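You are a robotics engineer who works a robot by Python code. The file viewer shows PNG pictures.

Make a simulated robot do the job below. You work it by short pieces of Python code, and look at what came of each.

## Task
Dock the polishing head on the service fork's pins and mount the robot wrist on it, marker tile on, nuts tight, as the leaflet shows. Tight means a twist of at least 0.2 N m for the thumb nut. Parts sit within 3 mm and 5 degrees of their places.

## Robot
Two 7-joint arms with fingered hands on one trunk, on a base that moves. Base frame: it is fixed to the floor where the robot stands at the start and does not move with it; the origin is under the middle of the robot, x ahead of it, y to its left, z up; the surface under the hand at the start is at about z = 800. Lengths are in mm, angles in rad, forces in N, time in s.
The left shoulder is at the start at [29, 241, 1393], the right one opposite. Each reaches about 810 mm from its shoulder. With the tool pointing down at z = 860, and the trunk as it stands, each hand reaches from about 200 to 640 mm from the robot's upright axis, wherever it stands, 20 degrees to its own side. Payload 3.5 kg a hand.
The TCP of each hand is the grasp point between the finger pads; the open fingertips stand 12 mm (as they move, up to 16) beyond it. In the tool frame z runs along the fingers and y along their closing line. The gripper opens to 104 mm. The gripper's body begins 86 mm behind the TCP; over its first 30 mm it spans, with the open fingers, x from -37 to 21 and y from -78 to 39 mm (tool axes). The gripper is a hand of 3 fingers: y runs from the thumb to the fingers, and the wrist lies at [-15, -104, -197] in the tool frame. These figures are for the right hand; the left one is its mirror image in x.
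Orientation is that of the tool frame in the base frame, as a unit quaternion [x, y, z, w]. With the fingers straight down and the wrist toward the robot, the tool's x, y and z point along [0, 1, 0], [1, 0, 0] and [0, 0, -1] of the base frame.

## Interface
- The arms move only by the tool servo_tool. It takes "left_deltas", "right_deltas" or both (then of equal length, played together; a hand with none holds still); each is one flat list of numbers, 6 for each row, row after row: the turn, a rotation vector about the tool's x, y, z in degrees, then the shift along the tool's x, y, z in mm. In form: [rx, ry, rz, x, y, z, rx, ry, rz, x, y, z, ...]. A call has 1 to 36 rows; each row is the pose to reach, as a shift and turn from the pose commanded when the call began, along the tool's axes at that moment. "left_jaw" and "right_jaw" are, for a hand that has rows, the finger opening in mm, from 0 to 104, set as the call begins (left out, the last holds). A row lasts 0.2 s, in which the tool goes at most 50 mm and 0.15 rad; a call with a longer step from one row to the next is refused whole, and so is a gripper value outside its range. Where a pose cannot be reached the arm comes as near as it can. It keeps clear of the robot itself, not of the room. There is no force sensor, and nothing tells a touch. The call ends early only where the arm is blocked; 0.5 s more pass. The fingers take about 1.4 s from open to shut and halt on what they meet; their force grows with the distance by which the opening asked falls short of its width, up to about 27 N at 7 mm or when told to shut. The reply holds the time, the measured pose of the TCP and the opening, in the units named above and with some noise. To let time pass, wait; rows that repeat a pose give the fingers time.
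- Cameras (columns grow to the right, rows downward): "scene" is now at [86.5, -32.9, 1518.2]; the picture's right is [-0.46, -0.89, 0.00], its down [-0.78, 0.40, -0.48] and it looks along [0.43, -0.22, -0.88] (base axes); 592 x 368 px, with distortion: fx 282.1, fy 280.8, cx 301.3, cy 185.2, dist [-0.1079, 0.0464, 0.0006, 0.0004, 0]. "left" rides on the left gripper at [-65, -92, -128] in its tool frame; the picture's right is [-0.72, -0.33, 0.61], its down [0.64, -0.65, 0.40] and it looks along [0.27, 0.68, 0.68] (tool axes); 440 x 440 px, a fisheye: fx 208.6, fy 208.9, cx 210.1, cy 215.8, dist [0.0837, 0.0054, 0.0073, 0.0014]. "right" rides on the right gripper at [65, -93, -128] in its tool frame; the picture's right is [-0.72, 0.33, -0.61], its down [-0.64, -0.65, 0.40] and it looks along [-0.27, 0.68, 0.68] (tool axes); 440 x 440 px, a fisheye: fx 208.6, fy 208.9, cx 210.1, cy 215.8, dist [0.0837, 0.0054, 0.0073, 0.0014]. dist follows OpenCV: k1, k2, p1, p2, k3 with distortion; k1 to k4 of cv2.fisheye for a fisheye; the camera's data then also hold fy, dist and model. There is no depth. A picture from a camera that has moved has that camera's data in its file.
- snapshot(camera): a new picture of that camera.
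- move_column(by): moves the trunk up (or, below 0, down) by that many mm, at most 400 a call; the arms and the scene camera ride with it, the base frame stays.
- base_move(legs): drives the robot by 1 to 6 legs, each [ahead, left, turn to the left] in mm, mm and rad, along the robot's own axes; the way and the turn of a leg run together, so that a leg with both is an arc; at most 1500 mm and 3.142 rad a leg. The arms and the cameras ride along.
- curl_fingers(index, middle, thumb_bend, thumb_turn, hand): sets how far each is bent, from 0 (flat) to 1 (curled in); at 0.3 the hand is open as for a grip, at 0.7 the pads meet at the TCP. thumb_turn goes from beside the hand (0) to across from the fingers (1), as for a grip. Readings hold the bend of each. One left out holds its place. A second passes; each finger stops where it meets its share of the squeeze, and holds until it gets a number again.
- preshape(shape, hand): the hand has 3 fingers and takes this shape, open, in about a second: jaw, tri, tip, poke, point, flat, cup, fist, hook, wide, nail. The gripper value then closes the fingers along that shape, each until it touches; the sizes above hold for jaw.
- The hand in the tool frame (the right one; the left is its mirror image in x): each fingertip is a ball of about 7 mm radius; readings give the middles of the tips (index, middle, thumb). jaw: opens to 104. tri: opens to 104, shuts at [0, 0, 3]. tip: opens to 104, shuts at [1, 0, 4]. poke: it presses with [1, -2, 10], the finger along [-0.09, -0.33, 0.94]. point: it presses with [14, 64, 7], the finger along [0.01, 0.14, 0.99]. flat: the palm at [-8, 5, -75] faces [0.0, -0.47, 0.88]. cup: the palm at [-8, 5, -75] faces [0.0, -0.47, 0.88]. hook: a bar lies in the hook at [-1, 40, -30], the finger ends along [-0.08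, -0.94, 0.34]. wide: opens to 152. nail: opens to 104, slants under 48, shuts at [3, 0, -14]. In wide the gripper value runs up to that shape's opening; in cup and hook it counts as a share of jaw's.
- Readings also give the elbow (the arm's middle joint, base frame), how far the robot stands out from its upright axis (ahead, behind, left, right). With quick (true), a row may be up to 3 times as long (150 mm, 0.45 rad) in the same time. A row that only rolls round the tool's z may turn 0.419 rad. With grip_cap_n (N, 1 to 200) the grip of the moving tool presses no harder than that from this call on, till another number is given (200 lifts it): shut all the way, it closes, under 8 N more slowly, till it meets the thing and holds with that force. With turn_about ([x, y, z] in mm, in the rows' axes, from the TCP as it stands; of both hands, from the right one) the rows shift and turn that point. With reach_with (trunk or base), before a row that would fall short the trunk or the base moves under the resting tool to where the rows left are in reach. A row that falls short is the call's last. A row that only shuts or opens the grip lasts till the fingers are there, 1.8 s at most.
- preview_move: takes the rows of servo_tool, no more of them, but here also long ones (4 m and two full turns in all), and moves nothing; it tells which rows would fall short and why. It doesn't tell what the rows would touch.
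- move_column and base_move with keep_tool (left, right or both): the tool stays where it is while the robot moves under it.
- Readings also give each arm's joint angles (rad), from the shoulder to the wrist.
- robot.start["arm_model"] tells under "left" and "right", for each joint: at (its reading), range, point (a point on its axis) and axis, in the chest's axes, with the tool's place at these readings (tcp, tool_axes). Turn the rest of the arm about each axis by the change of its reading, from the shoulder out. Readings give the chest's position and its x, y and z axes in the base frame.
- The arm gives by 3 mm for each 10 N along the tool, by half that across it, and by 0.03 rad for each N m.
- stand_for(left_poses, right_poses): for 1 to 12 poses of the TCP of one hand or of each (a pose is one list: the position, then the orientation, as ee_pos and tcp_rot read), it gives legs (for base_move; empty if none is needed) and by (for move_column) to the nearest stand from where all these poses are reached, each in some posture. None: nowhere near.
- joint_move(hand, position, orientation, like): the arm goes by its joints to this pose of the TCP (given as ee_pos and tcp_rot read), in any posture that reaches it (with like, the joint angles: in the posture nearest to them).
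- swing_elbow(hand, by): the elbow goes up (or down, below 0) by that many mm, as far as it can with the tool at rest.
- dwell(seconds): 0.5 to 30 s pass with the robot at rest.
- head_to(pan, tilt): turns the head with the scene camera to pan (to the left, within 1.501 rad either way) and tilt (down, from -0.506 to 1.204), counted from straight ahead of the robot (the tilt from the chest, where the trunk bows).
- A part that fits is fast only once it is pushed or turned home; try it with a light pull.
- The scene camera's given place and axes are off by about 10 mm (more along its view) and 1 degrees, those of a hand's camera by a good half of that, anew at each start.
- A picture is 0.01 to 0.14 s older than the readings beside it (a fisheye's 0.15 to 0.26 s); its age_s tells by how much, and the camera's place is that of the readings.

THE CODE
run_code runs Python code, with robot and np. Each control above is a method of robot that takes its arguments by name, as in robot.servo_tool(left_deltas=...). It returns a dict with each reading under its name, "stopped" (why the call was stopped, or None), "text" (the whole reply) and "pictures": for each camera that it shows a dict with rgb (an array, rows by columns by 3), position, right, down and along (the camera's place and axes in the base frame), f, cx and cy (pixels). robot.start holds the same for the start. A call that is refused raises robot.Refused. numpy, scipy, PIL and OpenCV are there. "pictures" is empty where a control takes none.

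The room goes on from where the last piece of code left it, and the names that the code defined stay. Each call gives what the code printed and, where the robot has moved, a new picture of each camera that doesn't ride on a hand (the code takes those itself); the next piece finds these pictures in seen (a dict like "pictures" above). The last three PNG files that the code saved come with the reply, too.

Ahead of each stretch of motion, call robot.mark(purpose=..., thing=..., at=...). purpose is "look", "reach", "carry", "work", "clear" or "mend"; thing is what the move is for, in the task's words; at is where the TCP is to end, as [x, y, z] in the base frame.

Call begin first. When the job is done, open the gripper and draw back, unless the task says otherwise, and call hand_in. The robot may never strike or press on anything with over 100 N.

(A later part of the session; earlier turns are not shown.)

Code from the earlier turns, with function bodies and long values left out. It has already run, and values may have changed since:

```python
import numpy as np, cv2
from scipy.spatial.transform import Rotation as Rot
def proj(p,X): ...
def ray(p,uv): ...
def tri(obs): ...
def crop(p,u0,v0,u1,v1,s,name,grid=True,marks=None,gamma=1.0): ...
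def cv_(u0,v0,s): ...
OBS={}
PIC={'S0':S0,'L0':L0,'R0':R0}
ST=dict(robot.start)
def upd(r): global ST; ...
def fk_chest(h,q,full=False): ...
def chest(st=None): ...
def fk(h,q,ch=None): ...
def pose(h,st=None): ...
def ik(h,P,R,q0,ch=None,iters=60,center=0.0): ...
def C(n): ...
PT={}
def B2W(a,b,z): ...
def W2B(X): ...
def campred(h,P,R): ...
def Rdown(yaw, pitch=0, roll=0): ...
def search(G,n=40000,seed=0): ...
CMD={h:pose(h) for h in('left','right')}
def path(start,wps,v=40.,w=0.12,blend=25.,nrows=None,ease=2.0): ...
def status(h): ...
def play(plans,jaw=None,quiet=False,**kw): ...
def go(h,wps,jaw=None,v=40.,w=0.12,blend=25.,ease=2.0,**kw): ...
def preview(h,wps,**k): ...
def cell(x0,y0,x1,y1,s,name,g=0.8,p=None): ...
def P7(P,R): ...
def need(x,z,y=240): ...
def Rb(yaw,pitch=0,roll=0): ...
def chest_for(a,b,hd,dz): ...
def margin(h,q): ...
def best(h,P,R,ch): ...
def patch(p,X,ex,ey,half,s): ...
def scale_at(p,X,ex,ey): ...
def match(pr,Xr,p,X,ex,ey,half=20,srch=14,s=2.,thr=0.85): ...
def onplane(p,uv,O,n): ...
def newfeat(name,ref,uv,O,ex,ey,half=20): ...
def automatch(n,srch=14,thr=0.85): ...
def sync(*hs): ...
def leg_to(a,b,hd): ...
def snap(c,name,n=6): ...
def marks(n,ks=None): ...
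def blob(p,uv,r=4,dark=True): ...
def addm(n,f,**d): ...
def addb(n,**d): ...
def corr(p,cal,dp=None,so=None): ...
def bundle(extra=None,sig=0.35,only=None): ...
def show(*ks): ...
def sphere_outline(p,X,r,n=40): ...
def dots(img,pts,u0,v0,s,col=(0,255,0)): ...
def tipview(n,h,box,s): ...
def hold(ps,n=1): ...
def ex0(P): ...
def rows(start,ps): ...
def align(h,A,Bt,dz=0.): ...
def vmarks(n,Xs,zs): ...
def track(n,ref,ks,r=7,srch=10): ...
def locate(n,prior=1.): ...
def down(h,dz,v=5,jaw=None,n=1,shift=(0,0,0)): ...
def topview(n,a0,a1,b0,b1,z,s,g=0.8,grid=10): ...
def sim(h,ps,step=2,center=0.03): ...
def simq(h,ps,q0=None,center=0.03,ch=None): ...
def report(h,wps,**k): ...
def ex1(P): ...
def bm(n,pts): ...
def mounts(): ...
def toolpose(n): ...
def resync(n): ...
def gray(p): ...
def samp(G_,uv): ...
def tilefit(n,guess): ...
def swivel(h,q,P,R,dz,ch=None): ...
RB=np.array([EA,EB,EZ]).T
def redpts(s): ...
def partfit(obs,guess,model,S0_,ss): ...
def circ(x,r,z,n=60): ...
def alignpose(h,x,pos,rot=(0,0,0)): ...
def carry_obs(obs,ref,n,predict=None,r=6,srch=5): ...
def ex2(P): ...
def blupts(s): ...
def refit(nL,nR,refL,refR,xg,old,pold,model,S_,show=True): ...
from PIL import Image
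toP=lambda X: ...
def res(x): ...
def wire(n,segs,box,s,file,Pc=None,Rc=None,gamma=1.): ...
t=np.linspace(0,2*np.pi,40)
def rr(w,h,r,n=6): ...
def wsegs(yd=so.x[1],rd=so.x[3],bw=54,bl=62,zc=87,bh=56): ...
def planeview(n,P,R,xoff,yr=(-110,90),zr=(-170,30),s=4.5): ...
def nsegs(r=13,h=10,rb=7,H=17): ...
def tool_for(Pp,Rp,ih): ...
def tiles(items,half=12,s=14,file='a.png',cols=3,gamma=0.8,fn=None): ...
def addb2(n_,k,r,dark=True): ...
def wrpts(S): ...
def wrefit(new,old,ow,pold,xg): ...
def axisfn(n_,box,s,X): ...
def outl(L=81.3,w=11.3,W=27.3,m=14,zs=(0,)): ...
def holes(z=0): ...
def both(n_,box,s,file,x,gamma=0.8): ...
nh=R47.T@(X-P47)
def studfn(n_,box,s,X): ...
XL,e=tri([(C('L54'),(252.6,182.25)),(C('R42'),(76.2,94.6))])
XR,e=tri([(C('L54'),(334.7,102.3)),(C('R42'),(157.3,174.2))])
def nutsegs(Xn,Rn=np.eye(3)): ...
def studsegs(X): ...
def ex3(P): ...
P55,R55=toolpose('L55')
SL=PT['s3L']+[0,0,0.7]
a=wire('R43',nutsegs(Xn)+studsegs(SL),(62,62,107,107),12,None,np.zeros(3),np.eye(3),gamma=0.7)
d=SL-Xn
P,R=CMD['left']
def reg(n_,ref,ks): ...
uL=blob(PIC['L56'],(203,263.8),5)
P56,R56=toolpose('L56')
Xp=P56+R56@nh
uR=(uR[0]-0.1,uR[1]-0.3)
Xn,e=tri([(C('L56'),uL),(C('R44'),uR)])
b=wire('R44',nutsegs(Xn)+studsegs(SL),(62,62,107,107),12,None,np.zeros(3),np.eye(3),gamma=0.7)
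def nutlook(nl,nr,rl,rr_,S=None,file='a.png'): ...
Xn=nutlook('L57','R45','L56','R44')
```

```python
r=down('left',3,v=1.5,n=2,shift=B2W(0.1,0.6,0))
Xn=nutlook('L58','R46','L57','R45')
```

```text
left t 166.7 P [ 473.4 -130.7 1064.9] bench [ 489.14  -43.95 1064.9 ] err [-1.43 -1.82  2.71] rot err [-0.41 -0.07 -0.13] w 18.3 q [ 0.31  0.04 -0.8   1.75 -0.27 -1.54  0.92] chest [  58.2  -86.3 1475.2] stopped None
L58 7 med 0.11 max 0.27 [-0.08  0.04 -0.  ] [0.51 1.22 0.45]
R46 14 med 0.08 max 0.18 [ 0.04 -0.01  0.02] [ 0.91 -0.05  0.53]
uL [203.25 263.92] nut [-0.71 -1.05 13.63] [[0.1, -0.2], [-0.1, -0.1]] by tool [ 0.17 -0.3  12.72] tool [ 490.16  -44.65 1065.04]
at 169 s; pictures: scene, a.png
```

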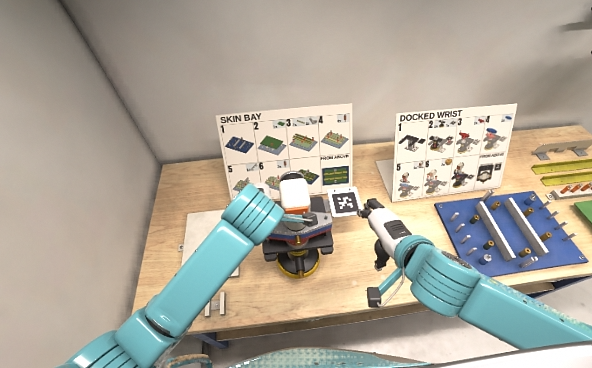

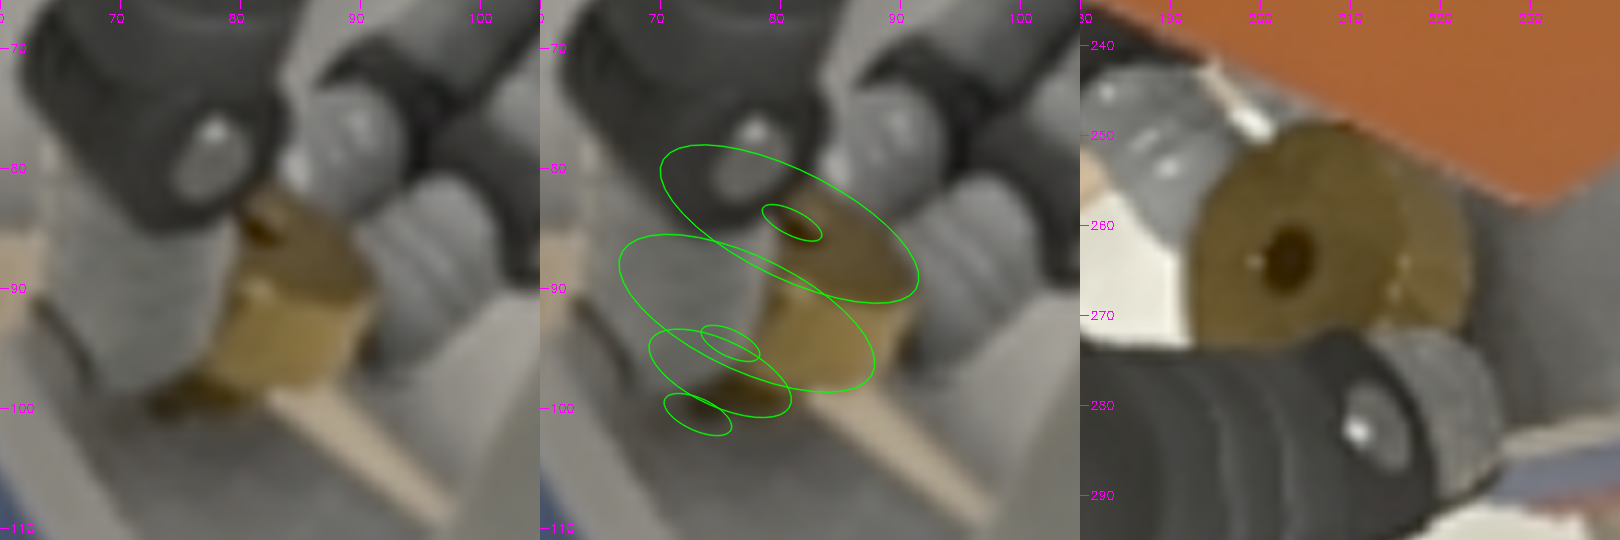

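```python
P42,R42_=toolpose('L42')
a=crop(PIC['L42'],120,160,230,260,5,None,gamma=0.6); b=crop(PIC['R30'],70,55,160,155,5,None,gamma=0.6)
Image.fromarray(np.hstack([a,b])).save('a.png')
crop(PIC['L48'],60,150,240,330,5.5,'b.png',gamma=0.6)
crop(PIC['R46'],40,0,180,120,7,'c.png',gamma=0.6)
```

```text
at 169 s; pictures: a.png, b.png, c.png
```

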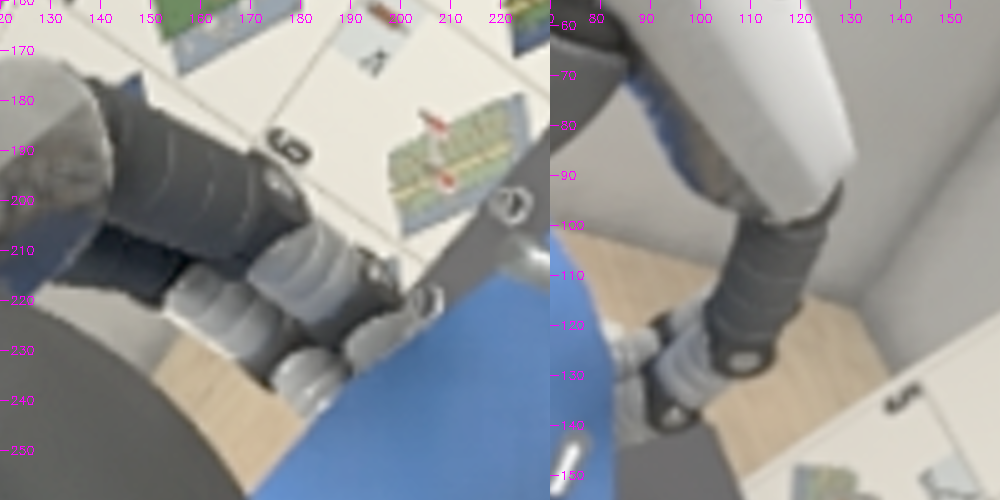

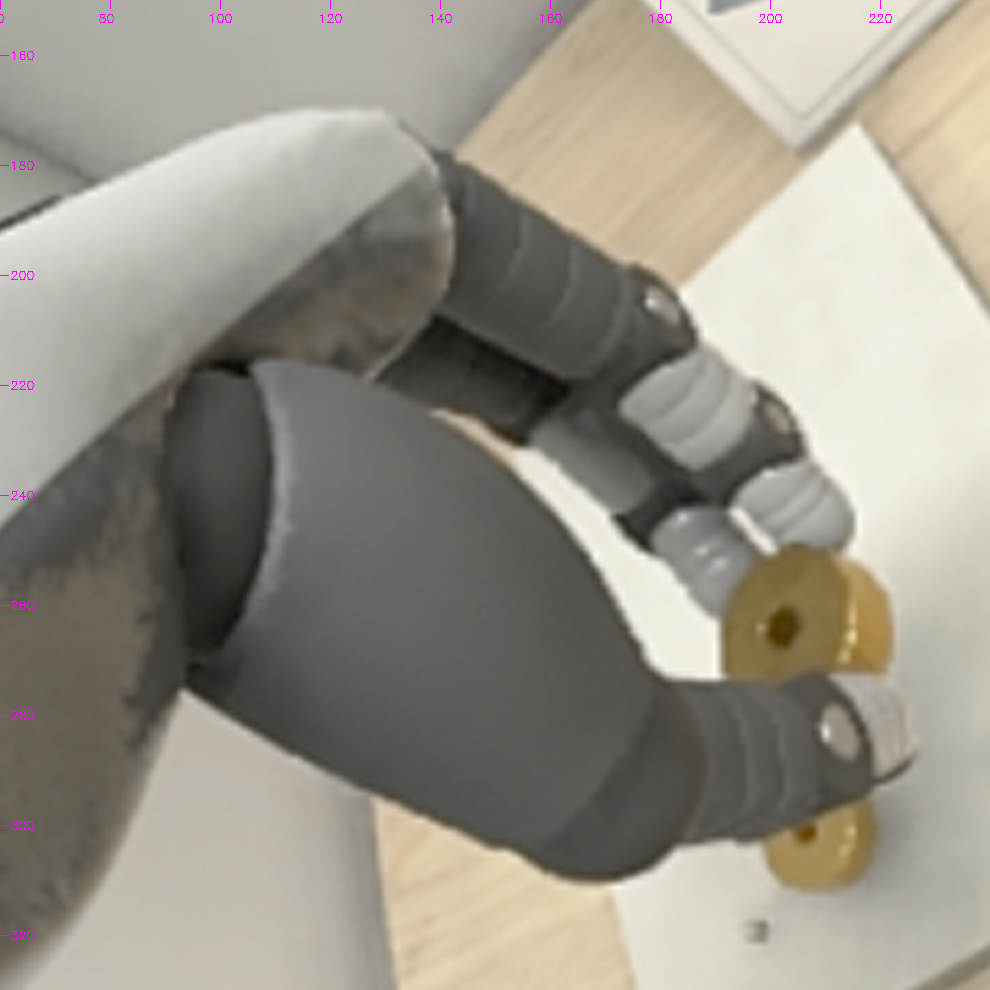

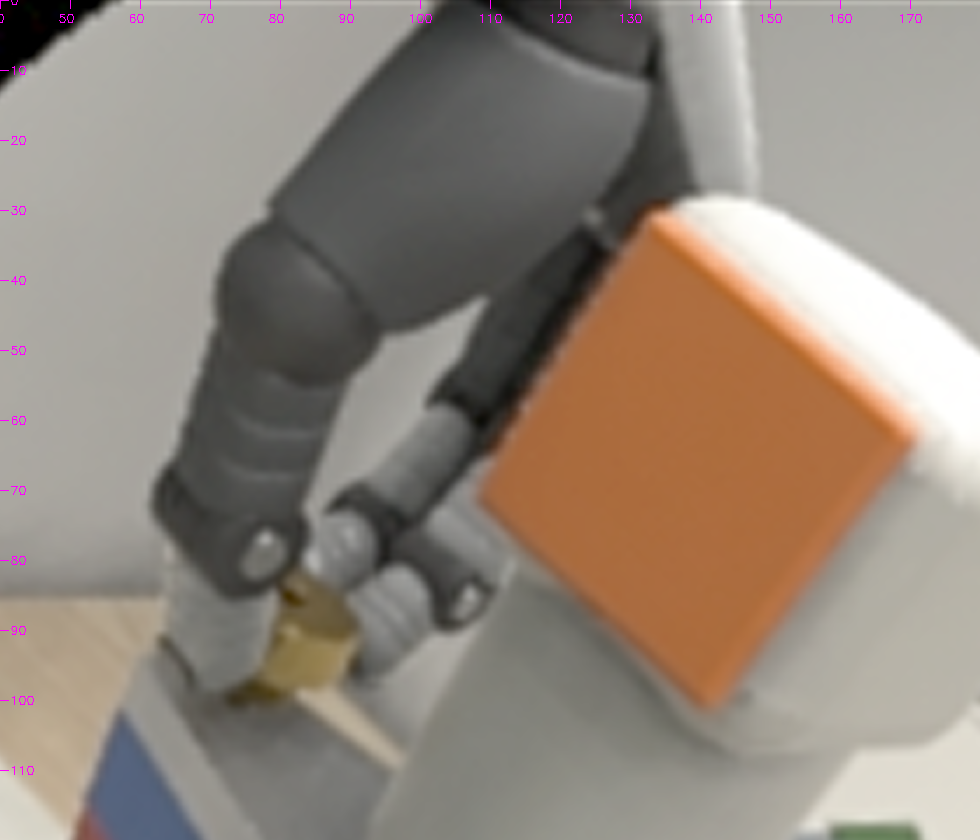

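```python
def intool(obs,ref):
    X,e=tri(obs); P,R=toolpose(ref); return (R.T@(X-P)).round(1),e
f=cv_(120,160,5); g=lambda x,y: cv_(70,55,5)(x-550,y)
print('PIP53',intool([(C('L42'),f(280,183)),(C('R30'),g(745,361))],'L42'))
print('DIP53',intool([(C('L42'),f(375,268)),(C('R30'),g(674,413))],'L42'))
f=cv_(60,150,5.5); g=cv_(40,0,7)
print('DIPnut',intool([(C('L58'),f(775,411)),(C('R46'),g(466,600))],'L58'))
print('thumbIP',intool([(C('L58'),f(841,733)),(C('R46'),g(261,553))],'L58'))
print('thumbMCP',intool([(C('L58'),f(610,790)),(C('R46'),g(296,305))],'L58'))
P58,R58=toolpose('L58'); c=C('L58')
def onx(uv,x):
    d=R58.T@ray(c,uv); o=R58.T@(c['position']-P58); return (o+d*(x-o[0])/d[0]).round(1)
print('PIPnut',[onx(f(660,303),x) for x in(-17,-19,-21)])
```

```text
PIP53 (array([-15.5,  42. , -33.6]), [[-0.2, -0.0], [-0.1, 0.1]])
DIP53 (array([-14.4,  35.6, -11.7]), [[-0.0, -0.0], [-0.0, 0.0]])
DIPnut (array([-13.9,  23.6,  -8.8]), [[-0.1, 0.1], [0.1, 0.0]])
thumbIP (array([ -9.3, -31.1, -16.7]), [[0.2, -0.3], [-0.2, -0.2]])
thumbMCP (array([ -3.6, -40.7, -50.7]), [[0.6, -0.6], [-0.3, -0.4]])
PIPnut [array([-17. ,  28.8, -34.4]), array([-19. ,  24.4, -37.7]), array([-21. ,  20.1, -41. ])]
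at 169 s; pictures: none, as the robot has not moved
```

```python
def caps(op=0.):
    # left hand at the nut grip; op = extra opening per side
    ch=[[(-6,15+op,4,7),(-6.5,23.6+.85*op,-8.8,8.5),(-7.5,32+.67*op,-32,9),(-9,33,-72,10)],
        [(11,15+op,4,7),(11,26+.85*op,-10,8.5),(12,39+.67*op,-33,9),(13,33,-74,10)],
        [(0,-20.5-op,3,8),(0,-31-.8*op,-16.7,10),(-2,-41-.4*op,-51,12),(-5,-25,-88,17)]]
    ch+=[[(x,30,-76,13),(x,-47,-120,15)] for x in(-9,5,20)]
    ch+=[[(5,-55,-130,28),(15,-104,-197,46)],[(-10,-75,-150,10),(-68,-100,-136,12)],[(-68,-100,-136,22),(-68,-100,-136,22)]]
    o=[]
    for i,c in enumerate(ch):
        c=np.array(c,float)
        for a,b in zip(c[:-1],c[1:]): o+=[np.r_[a+(b-a)*s,i] for s in np.linspace(0,1,8)]
    return np.array(o)
def sdf(X):
    q=(X-B2W(487.6,-110.8,1043.5))@RB
    def box(q,c,h,r): d=np.abs(q-c)-(np.array(h)-r); return np.linalg.norm(np.maximum(d,0),axis=1)+np.minimum(d.max(1),0)-r
    def cyl(rad,ax,r,h): d=np.c_[rad-r,np.abs(ax)-h]; return np.linalg.norm(np.maximum(d,0),axis=1)+np.minimum(d.max(1),0)
    return np.min([box(q,(2.5,0,85),(35.5,27.5,29),5),cyl(np.hypot(q[:,0],q[:,1]),q[:,2]-30,27.5,30),cyl(np.hypot(q[:,1],q[:,2]-85),q[:,0]-46,26.5,11)],axis=0)
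names=['index','middle','thumb','palm','palm','palm','wrist','bracket','camera']
def clear(h,P,R,cp):
    cp=cp.copy()
    if h=='right': cp[:,0]*=-1
    d=sdf(P+cp[:,:3]@R.T)-cp[:,3]; i=d.argmin(); return d[i],names[int(cp[i,4])]
gc=np.array([2,-2.3,3.7])  # grip centre in the left tool
for top in(13.5,8):
  for pr in[(0,0),(0,-10),(0,-15),(10,0),(10,-10),(15,-5)]:
    o=[]
    for y in(45,35,25,15,0,-15,-25,-35,-45,-60,-90,-120):
        R=Rb(y,*pr); P=SL+[0,0,top-5]-R@gc; d,nm=clear('left',P,R,caps(4)); o.append('%d:%d%s'%(y,d,nm[0]))
    print(top,pr,' '.join('%8s'%s for s in o))
print(W2B(Rb(0,0,-10)@[0,0,-100]))
```

```text
13.5 (0, 0)   45:-2t    35:2t    25:7t   15:10t    0:16p   -15:8p   -25:4p   -35:0p  -45:-2p  -60:-5p -90:-11m -120:-10m
13.5 (0, -10)    45:4t   35:11t   25:18t   15:24t    0:29i  -15:19i  -25:13i   -35:8i   -45:3i  -60:-1i -90:-10m -120:-16p
13.5 (0, -15)    45:8t   35:15t   25:21t   15:28t    0:29i  -15:22i  -25:16i  -35:11i   -45:6i   -60:0i -90:-10m -120:-19p
13.5 (10, 0)   45:-8t   35:-4t    25:1t    15:7t    0:16p  -15:12p  -25:10p   -35:6i   -45:3i   -60:0i  -90:-5m -120:-5m
13.5 (10, -10)    45:1t    35:9t   25:17t   15:23t    0:28i  -15:20i  -25:16i  -35:11i   -45:8i   -60:4i  -90:-5m -120:-8m
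13.5 (15, -5)   45:-6t    35:0t    25:8t   15:16t    0:23p  -15:18i  -25:14i  -35:11i   -45:8i   -60:5i  -90:-1m -120:-3m
8 (0, 0)   45:-2t    35:2t    25:7t   15:10t    0:15p   -15:8p   -25:4p   -35:0p  -45:-2p  -60:-5p -90:-10m -120:-9m
8 (0, -10)    45:4t   35:11t   25:18t   15:25t    0:29i  -15:20i  -25:14i   -35:9i   -45:4i  -60:-1i  -90:-9m -120:-16p
8 (0, -15)    45:8t   35:15t   25:22t   15:28t    0:29i  -15:23i  -25:17i  -35:12i   -45:7i   -60:1i  -90:-9m -120:-19p
8 (10, 0)   45:-8t   35:-4t    25:1p    15:7t    0:15p  -15:12p  -25:10p   -35:6i   -45:4i   -60:1i  -90:-4m -120:-4m
8 (10, -10)    45:1t    35:9t   25:17t   15:23t    0:28i  -15:21i  -25:16i  -35:12i   -45:8i   -60:5i  -90:-3m -120:-8m
8 (15, -5)   45:-6t    35:0t    25:8t   15:16p    0:23p  -15:18i  -25:15i  -35:11i   -45:8i   -60:6i  -90:-1m -120:-3m
[ 0.   17.36 98.48]
at 169 s; pictures: none, as the robot has not moved
```

```python
def arc(start,axisP,deg,n,dz=0.,ease=1):
    P,R=start; tt=np.linspace(0,n,n*20+1); vel=np.clip(np.minimum(tt,n-tt)/ease,0,1); s=np.cumsum(vel); s=((s-s[0])/(s[-1]-s[0]))[20::20]
    o=[]
    for u in s:
        D=Rot.from_euler('z',deg*u,degrees=True).as_matrix(); o.append((axisP+D@(P-axisP)+[0,0,dz*u],D@R))
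    return o
P,R=CMD['left']; ax=P+R@nh
robot.mark(purpose='work',thing='thumb nut',at=list(map(float,P)))
ps=arc((P+B2W(0.3,0.5,0.7),R),ax+B2W(0.3,0.5,0),-30,5)
print(simq('left',ps,center=0)[-1].round(2))
r=play({'left':hold(ps,2)})
Xn=nutlook('L59','R47','L58','R46')
crop(PIC['L59'],0,0,440,440,2,'b.png',gamma=0.8); crop(PIC['R47'],20,0,180,140,6,'c.png',gamma=0.8)
```

```text
[   0.38    0.24   -0.82    1.81    0.13   -1.3     0.51    0.    218.08  217.48 1204.  ]
left t 170.1 P [ 472.2 -133.2 1065.7] bench [ 488.41  -46.62 1065.7 ] err [-1.64 -3.86  2.81] rot err [-0.2  -0.11  0.2 ] w 18.3 q [ 0.38  0.24 -0.83  1.81  0.13 -1.31  0.52] chest [  58.8  -85.2 1473.9] stopped None
L59 15 med 0.10 max 0.34 [-0.18 -0.02  0.12] [-0.5  -0.57 -0.66]
R47 15 med 0.08 max 0.25 [-0.    0.1  -0.06] [ 0.85 -0.64  1.09]
uL [203.25 263.79] nut [-1.83 -0.98 13.35] [[-0.3, -0.8], [-0.6, 0.0]] by tool [-1.22 -0.51 12.1 ] tool [ 487.6   -45.98 1064.44]
at 172 s; pictures: scene, a.png, b.png, c.png
```

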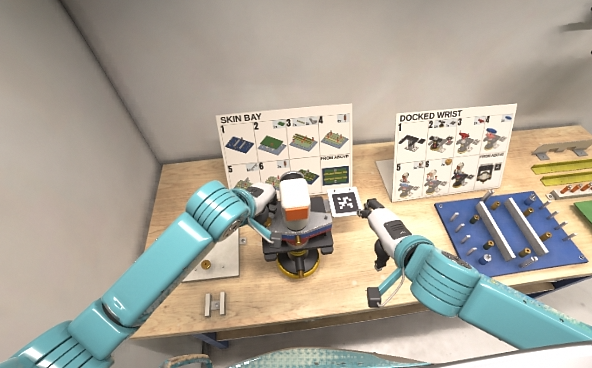

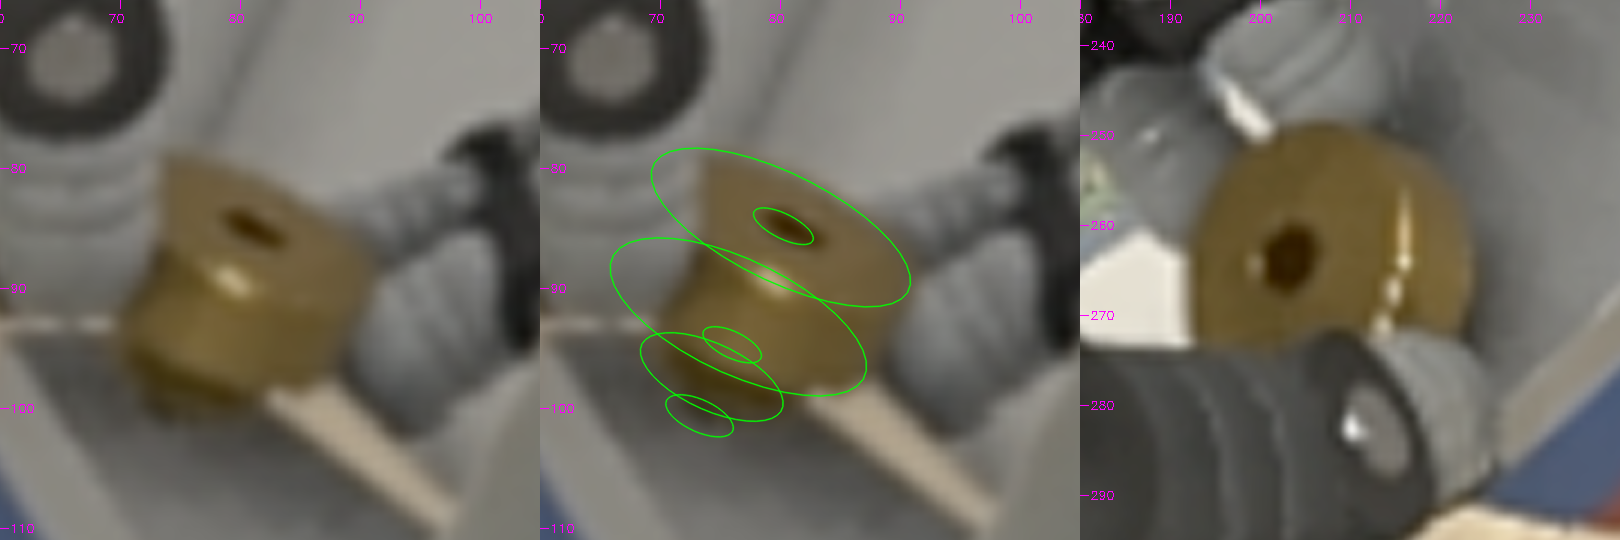

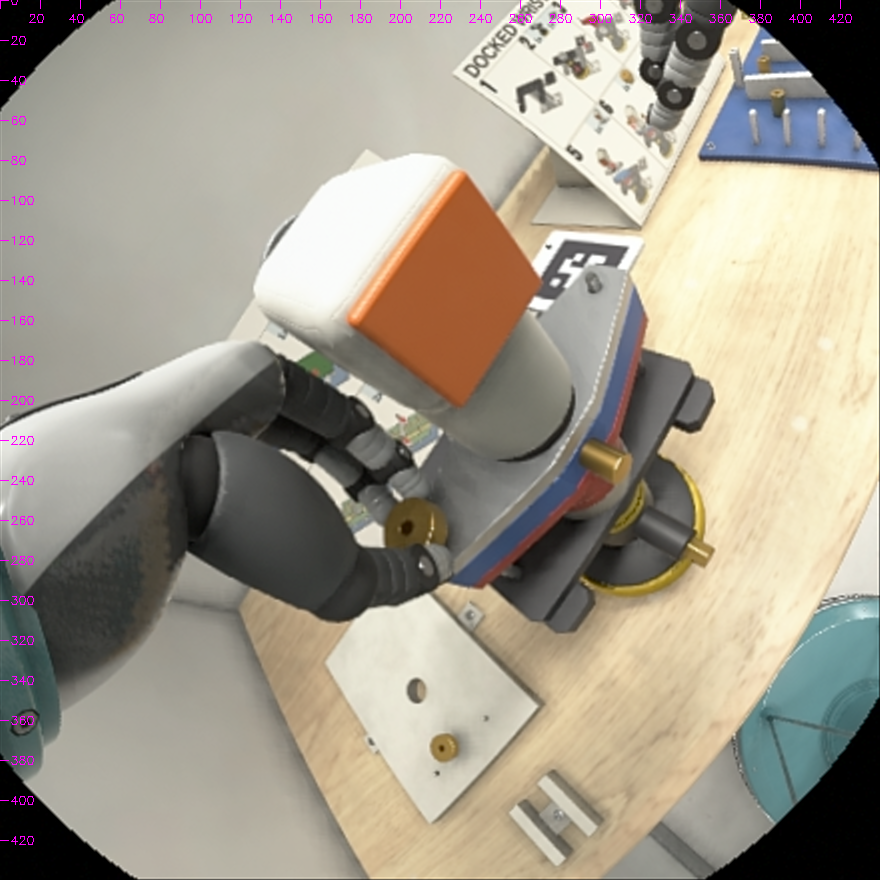

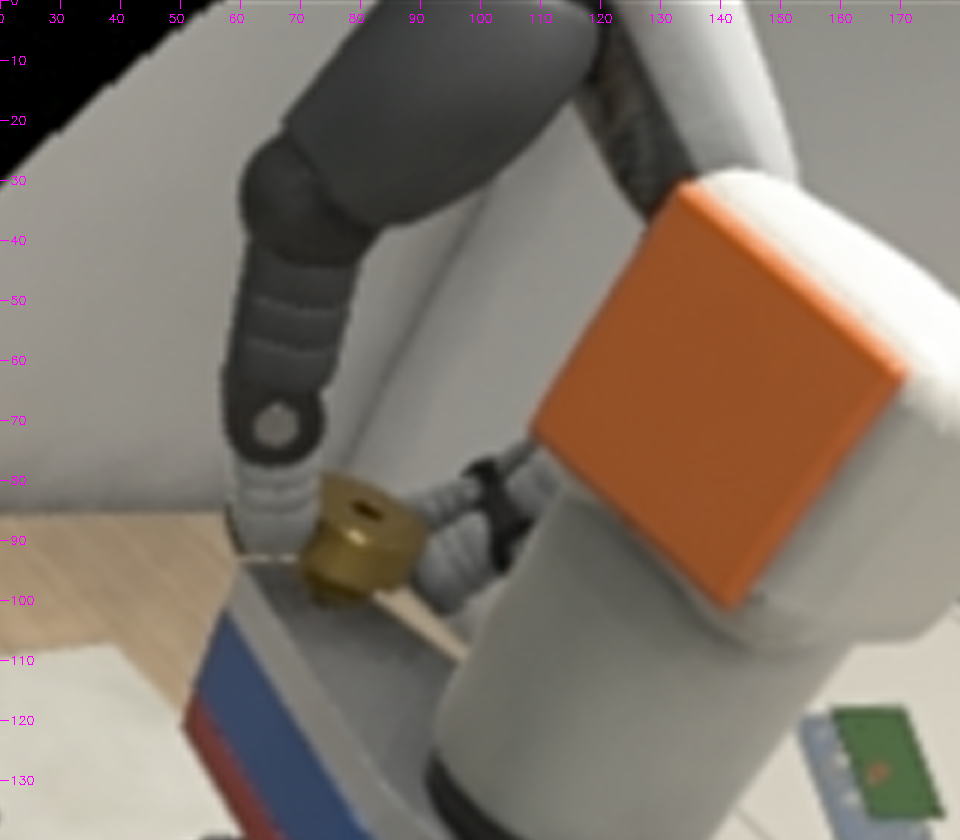

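```python
u0=np.array(blob(PIC['R47'],(81.1,85),3.5)); print(u0)
r=down('left',-4.3,v=2.5,n=2,shift=B2W(0,-0.8,0))
Xn=nutlook('L60','R48','L59','R47')
print(np.array(blob(PIC['R48'],tuple(proj(C('R48'),Xn)),3.5)))
print(proj(C('R48'),SL+[0,0,14])-proj(C('R48'),SL+[0,0,13]))
```

```text
[81.01 85.07]
left t 175.0 P [ 472.3 -131.8 1065.6] bench [ 488.26  -45.23 1065.6 ] err [-1.4  -1.67 -1.59] rot err [0.  0.  0.3] w 18.0 q [ 0.38  0.24 -0.83  1.82  0.13 -1.32  0.52] chest [  59.   -85.  1474.8] stopped None
L60 15 med 0.11 max 0.36 [-0.14 -0.03  0.07] [-0.74  0.33 -0.76]
R48 15 med 0.10 max 0.28 [0.1  0.04 0.03] [ 1.55 -1.19 -0.92]
uL [204.12 263.77] nut [-2.12 -1.38 13.69] [[-0.4, -0.9], [-0.7, 0.0]] by tool [-1.38 -0.5  12.99] tool [ 487.44  -45.97 1065.31]
[80.96 84.97]
[ 0.37 -0.75]
at 177 s; pictures: scene, a.png
```

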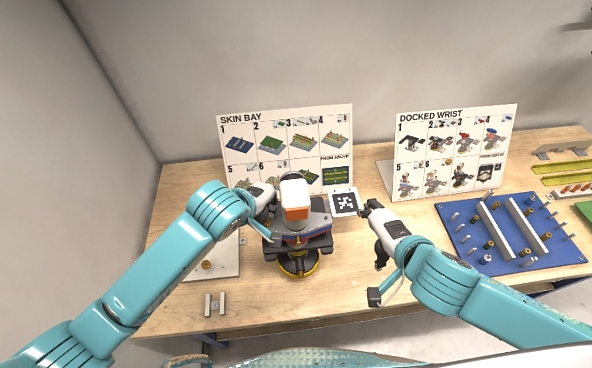

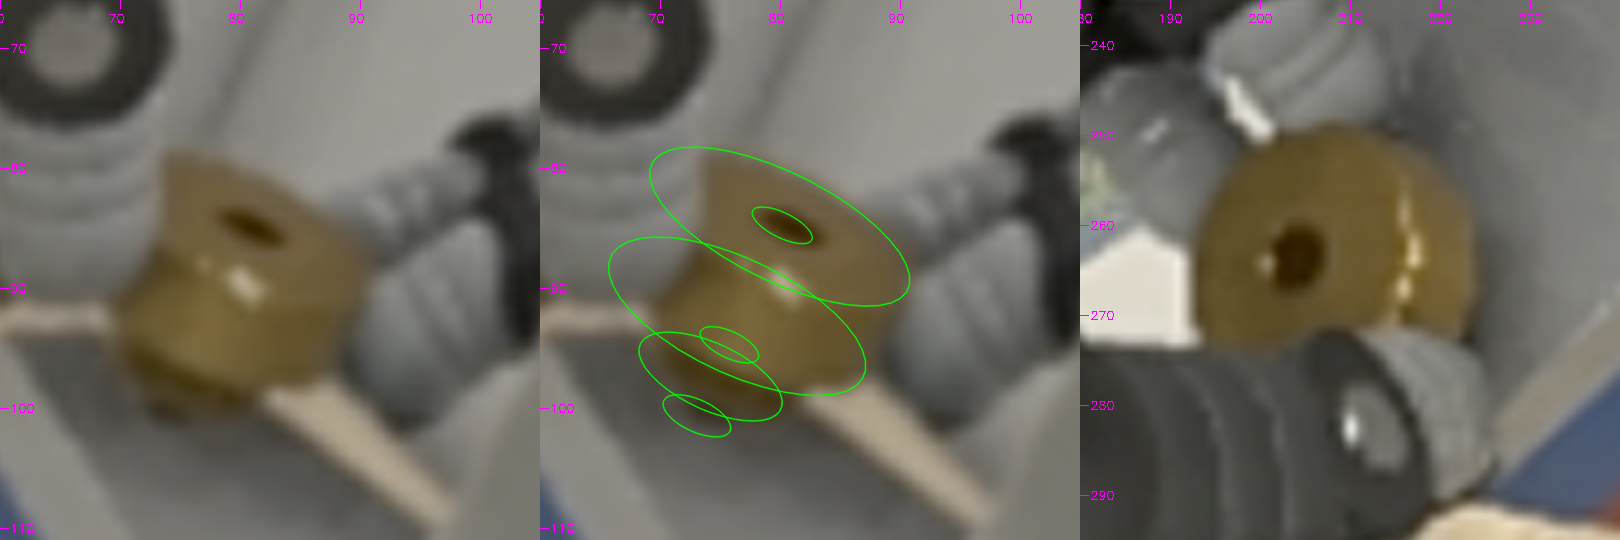

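```python
print('thumbIP83',intool([(C('L43'),(222,311.3)),(C('R31'),(23.6,75.5))],'L43'))
print('thumbIP53',intool([(C('L42'),(216.3,297)),(C('R30'),(27.8,118.5))],'L42'))
# open hand: right camera's own view of its thumb pin, taken on x=+9.3
P_,R_=toolpose('R42'); c=C('R42'); d=R_.T@ray(c,(180,311.5)); o=R_.T@(c['position']-P_); print('open',o+d*(9.3-o[0])/d[0])
def caps_open():
    ch=[[(-6,59,3,7),(-7,60,-12,8.5),(-8,58,-37,9),(-9,33,-72,10)],[(11,59,4,7),(11,63,-12,8.5),(12,64,-38,9),(13,33,-74,10)],
        [(0,-59,2,8),(0,-60,-20,10),(-2,-54,-56,12),(-5,-25,-88,17)]]
    ch+=[[(x,30,-76,13),(x,-47,-120,15)] for x in(-9,5,20)]
    ch+=[[(5,-55,-130,28),(15,-104,-197,46)],[(-10,-75,-150,10),(-68,-100,-136,12)],[(-68,-100,-136,22),(-68,-100,-136,22)]]
    o=[]
    for i,c in enumerate(ch):
        c=np.array(c,float)
        for a,b in zip(c[:-1],c[1:]): o+=[np.r_[a+(b-a)*s,i] for s in np.linspace(0,1,8)]
    return np.array(o)
co=caps_open(); tt_=np.array([0,-59,2.])
for ro in(0,-5,-10):
    o=[]
    for y in(-20,-10,0,10,20,30,45):
        R=Rb(y,0,ro); dd=[clear('left',SL+[0,0,6]+B2W(20*np.cos(a),20*np.sin(a),0)-R@tt_,R,co) for a in np.arange(0,6.28,.4)]; d,nm=min(dd); o.append('%d:%d%s'%(y,d,nm))
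    print(ro,o)
```

```text
thumbIP83 (array([ -8.4, -51.2, -17.7]), [[0.4, 0.4], [0.4, -0.1]])
thumbIP53 (array([ -7.7, -40.5, -17. ]), [[-0.3, -0.2], [-0.2, 0.1]])
open [  9.3  -54.23 -18.16]
0 ['-20:-13palm', '-10:-7thumb', '0:-1thumb', '10:4thumb', '20:8thumb', '30:9thumb', '45:9thumb']
-5 ['-20:-9palm', '-10:0thumb', '0:6thumb', '10:12thumb', '20:12thumb', '30:11thumb', '45:11thumb']
-10 ['-20:-3palm', '-10:8thumb', '0:12thumb', '10:12thumb', '20:12thumb', '30:12thumb', '45:12thumb']
at 177 s; pictures: none, as the robot has not moved
```

```python
r=play({'left':[CMD['left']]},{'left':90})
print(ST['left_fingertips'],ST['left_bend'])
TT=np.array([0,-52.5,2.7])
Ro=Rb(0,0,-9)
def thumb_at(S,ang,rad,z,R=Ro,tt=TT): return (S+B2W(rad*np.cos(np.radians(ang)),rad*np.sin(np.radians(ang)),z)-R@tt,R)
st=thumb_at(SL,180,25,9.5)
ps=path(CMD['left'],[st],v=10,w=0.1,ease=1.5)
print(len(ps),[round(clear('left',*p,co)[0]) for p in ps],[W2B(p[0]+p[1]@TT-SL).round() for p in ps])
```

```text
left t 180.6 P [ 474.1 -131.9 1068.2] bench [ 490.04  -45.   1068.2 ] err [ 0.4  -1.77  1.01] rot err [-0.1  -0.06  0.3 ] w 92.3 q [ 0.38  0.24 -0.83  1.82  0.13 -1.32  0.52] chest [  59.1  -84.6 1474.9] stopped None
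[[-6.1, 51.8, 3.7], [12.3, 51.8, 3.5], [0.0, -53.5, 2.8]] [0.35, 0.36, 0.34, 0.98]
6 [9, 14, 20, 26, 31, 33] [array([-45.,  18.,  11.]), array([-41.,  14.,  11.]), array([-37.,  10.,  10.]), array([-32.,   5.,  10.]), array([-27.,   1.,  10.]), array([-25.,   0.,  10.])]
at 181 s; pictures: scene
```

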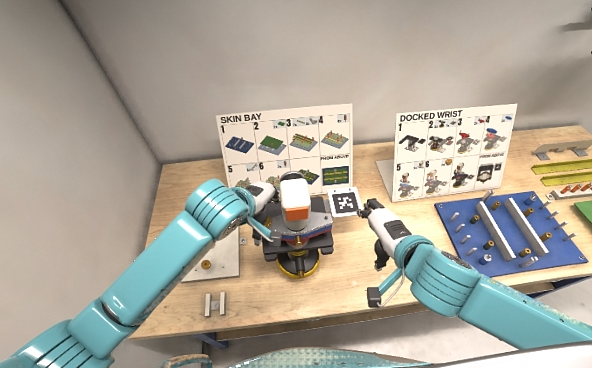

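```python
snap('right','R49'); reg('R49','R48',['s3R']); uN0=np.array(blob(PIC['R49'],(81,85),3.5)); print(uN0)
TT=np.array([0,-53.2,2.8]); st=thumb_at(SL,180,25,9.5)
r=play({'left':hold(path(CMD['left'],[st],v=10,w=0.1,ease=1.5),2)})
snap('left','L61'); snap('right','R50'); automatch('L61',srch=6); track('L61','L58',['s3R','nut1'],r=5,srch=4); locate('L61',2); reg('R50','R49',['s3R'])
P,R=toolpose('L61'); tip=P+R@np.array(ST['left_fingertips'][2]); print(W2B(tip-SL),ST['left_fingertips'],W2B(P-CMD['left'][0]))
def ball(n_,X,r):
    c=C(n_); v=X-c['position']; v/=np.linalg.norm(v); e1=np.cross(v,[0,0,1]); e1/=np.linalg.norm(e1); e2=np.cross(v,e1); return [X+r*(np.outer(np.cos(t),e1)+np.outer(np.sin(t),e2))]
a=wire('R49',nutsegs(SL+[0,0,13.3]),(50,55,110,115),9,None,np.zeros(3),np.eye(3),gamma=0.7)
b=wire('R50',nutsegs(SL+[0,0,13.3])+ball('R50',tip,7),(40,55,100,115),9,None,np.zeros(3),np.eye(3),gamma=0.7)
Image.fromarray(np.hstack([a,b])).save('a.png')
wire('L61',nutsegs(SL+[0,0,13.3])+ball('L61',tip,7),(180,240,300,360),7,'b.png',np.zeros(3),np.eye(3),gamma=0.7);
```

```text
R49 15 med 0.10 max 0.24 [0.09 0.04 0.02] [ 1.7  -1.14 -0.92]
[81.04 85.08]
left t 186.0 P [ 498.9 -134.1 1065.1] bench [ 514.84  -42.73 1065.1 ] err [-0.04 -0.48  0.11] rot err [-0.12  0.02  0.04] w 92.3 q [ 0.4   0.2  -0.81  1.75  0.02 -1.33  0.92] chest [  59.1  -84.6 1475. ] stopped None
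L61 14 med 0.06 max 0.26 [-0.05 -0.01  0.07] [0.99 0.61 0.47]
R50 15 med 0.09 max 0.27 [0.09 0.02 0.03] [ 1.48 -1.26 -1.07]
[-26.38  -1.41  10.26] [[-6.1, 51.8, 3.7], [12.3, 51.8, 3.5], [0.0, -53.5, 2.8]] [-0.39 -1.34  1.05]
at 188 s; pictures: scene, a.png, b.png
```

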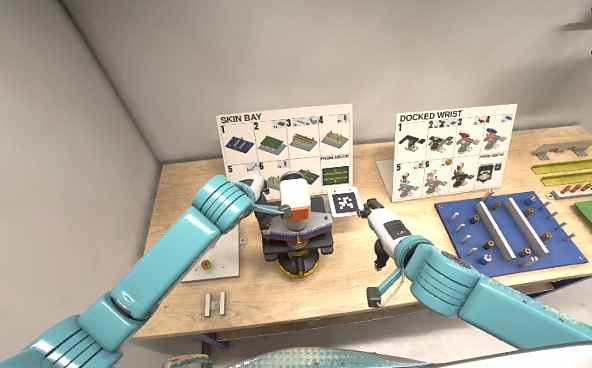

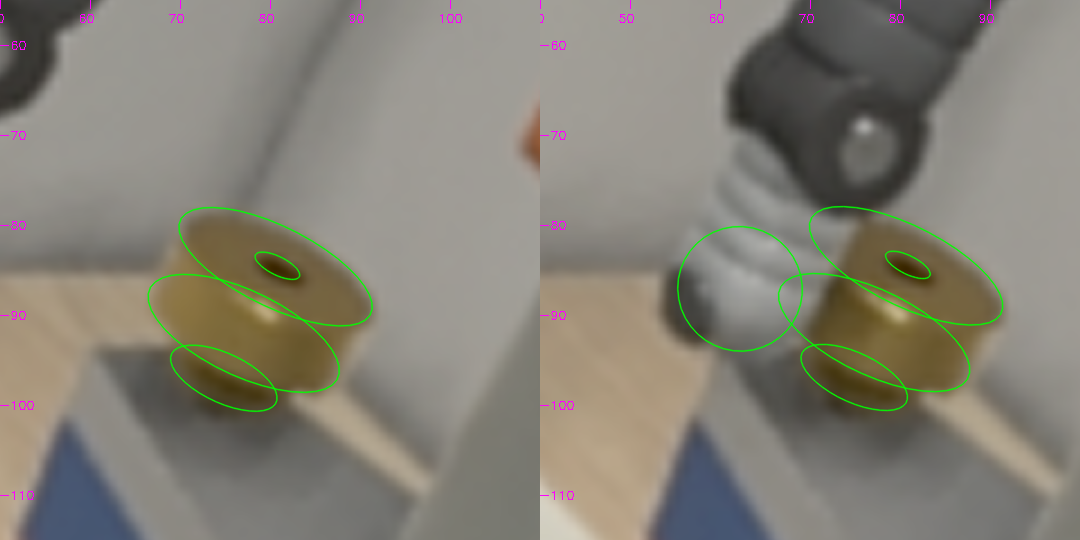

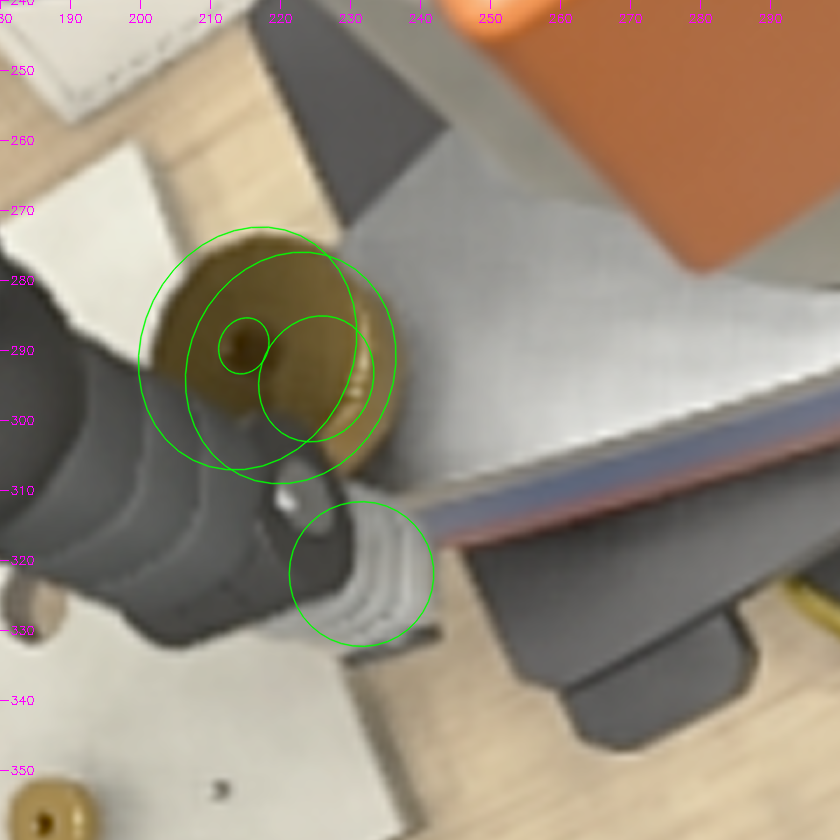

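```python
OFF=B2W(1.0,0.9,-0.7)
def orbit(S,n_orb,z0,z1,rad=19.3,a0=180,per=16,R=Ro,tt=TT,off=OFF,out=24.5):
    N=int(round(n_orb*per)); o=[]
    for i in range(1,N+1):
        o.append(thumb_at(S+off,a0-360*i/per,rad if i<N or out is None else out,z0+(z1-z0)*i/N,R,tt))
    return o
ps=[thumb_at(SL+OFF,178,20.5,9.5)]+orbit(SL,2,9.5,8.5)
print(len(ps),min(clear('left',*p,co) for p in ps),simq('left',ps,center=0)[:,:8].min(0).round(2),simq('left',ps,center=0)[:,:8].max(0).round(2))
robot.mark(purpose='work',thing='thumb nut',at=list(map(float,ps[-1][0])))
r=play({'left':hold(ps,1)})
def nuth(nr,ref,S,guess):
    snap('right',nr); automatch(nr,srch=6); track(nr,ref,['s3R'],r=5,srch=4); locate(nr,2)
    c=C(nr); u=np.array(blob(PIC[nr],tuple(proj(c,S+[0,0,guess])),3.5)); u=np.array(blob(PIC[nr],tuple(u),3.5))
    a=proj(c,S+[0,0,guess]); e=proj(c,S+[0,0,guess+1])-a; h=guess+(u-a)@e/(e@e); lat=np.cross(e,u-a)/(e@e)
    print('hole',u.round(2),'top above tip %.2f lateral %.2f'%(h,lat)); return h
h0=nuth('R51','R50',SL,12)
print(ST['left_fingertips'])
a=crop(PIC['R50'],45,55,105,115,9,None,gamma=0.7); b=crop(PIC['R51'],45,55,105,115,9,None,gamma=0.7); Image.fromarray(np.hstack([a,b])).save('a.png')
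```

```text
33 (np.float64(14.48843334457466), 'thumb') [ 0.4   0.12 -0.82  1.55  0.02 -1.32  0.86  0.  ] [ 0.5   0.23 -0.77  1.73  0.1  -1.24  0.92  0.  ]
left t 194.9 P [ 502.2 -134.9 1062.9] bench [ 518.23  -42.93 1062.9 ] err [ 0.93 -1.79 -0.49] rot err [0.04 0.   0.04] w 90.1 q [ 0.41  0.21 -0.83  1.73  0.03 -1.32  0.93] chest [  59.2  -84.8 1474.9] stopped None
R51 15 med 0.09 max 0.31 [0.09 0.02 0.04] [ 1.46 -1.26 -1.11]
hole [80.88 85.09] top above tip 12.47 lateral 0.42
[[-6.1, 51.8, 3.7], [12.3, 51.8, 3.5], [0.8, -52.4, 3.1]]
at 196 s; pictures: scene, a.png
```

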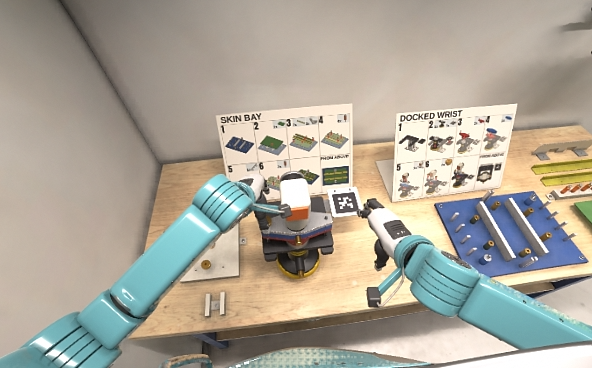

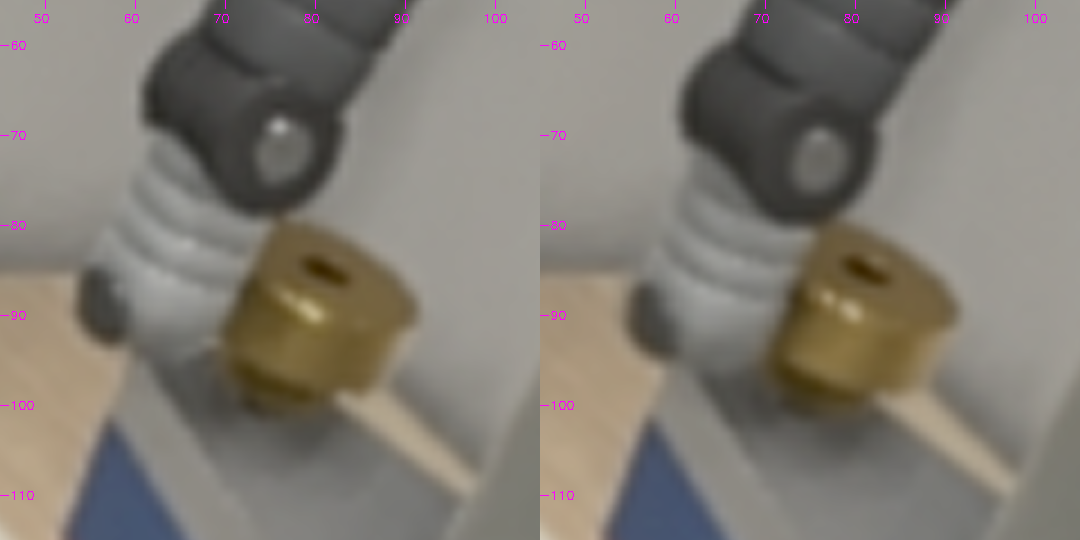

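```python
ps=[thumb_at(SL+OFF,178,19,10)]+orbit(SL,1.5,10,7.5,rad=17.3,out=None)
r=play({'left':hold(ps,1)})
h1=nuth('R52','R51',SL,12)
print(ST['left_fingertips'],ST['left_bend'])
snap('left','L62'); automatch('L62',srch=6); locate('L62',2); P,R=toolpose('L62'); tip=P+R@np.array(ST['left_fingertips'][2]); print(W2B(tip-SL),W2B(P-CMD['left'][0]))
a=crop(PIC['R51'],55,45,125,115,8,None,gamma=0.7); b=crop(PIC['R52'],55,45,125,115,8,None,gamma=0.7); Image.fromarray(np.hstack([a,b])).save('a.png')
crop(PIC['L62'],170,260,320,400,6,'b.png',gamma=0.7)
```

```text
left t 203.4 P [ 543.2 -140.3 1063.2] bench [ 559.53  -40.91 1063.2 ] err [0.8  0.29 0.81] rot err [-0.11  0.01 -0.03] w 89.5 q [ 0.5   0.17 -0.8   1.57  0.09 -1.25  0.88] chest [  61.   -84.5 1474.2] stopped None
R52 15 med 0.10 max 0.46 [0.01 0.02 0.06] [ 0.55 -0.93  0.44]
hole [80.93 85.39] top above tip 11.97 lateral 1.00
[[-6.1, 51.8, 3.7], [12.3, 51.8, 3.5], [-3.4, -51.5, 2.7]] [0.35, 0.35, 0.36, 0.97]
L62 10 med 0.04 max 0.08 [-0.03 -0.06  0.08] [ 0.82 -0.26 -0.13]
[21.56 -5.17  9.07] [ 1.53 -2.41  1.84]
at 206 s; pictures: scene, a.png, b.png
```

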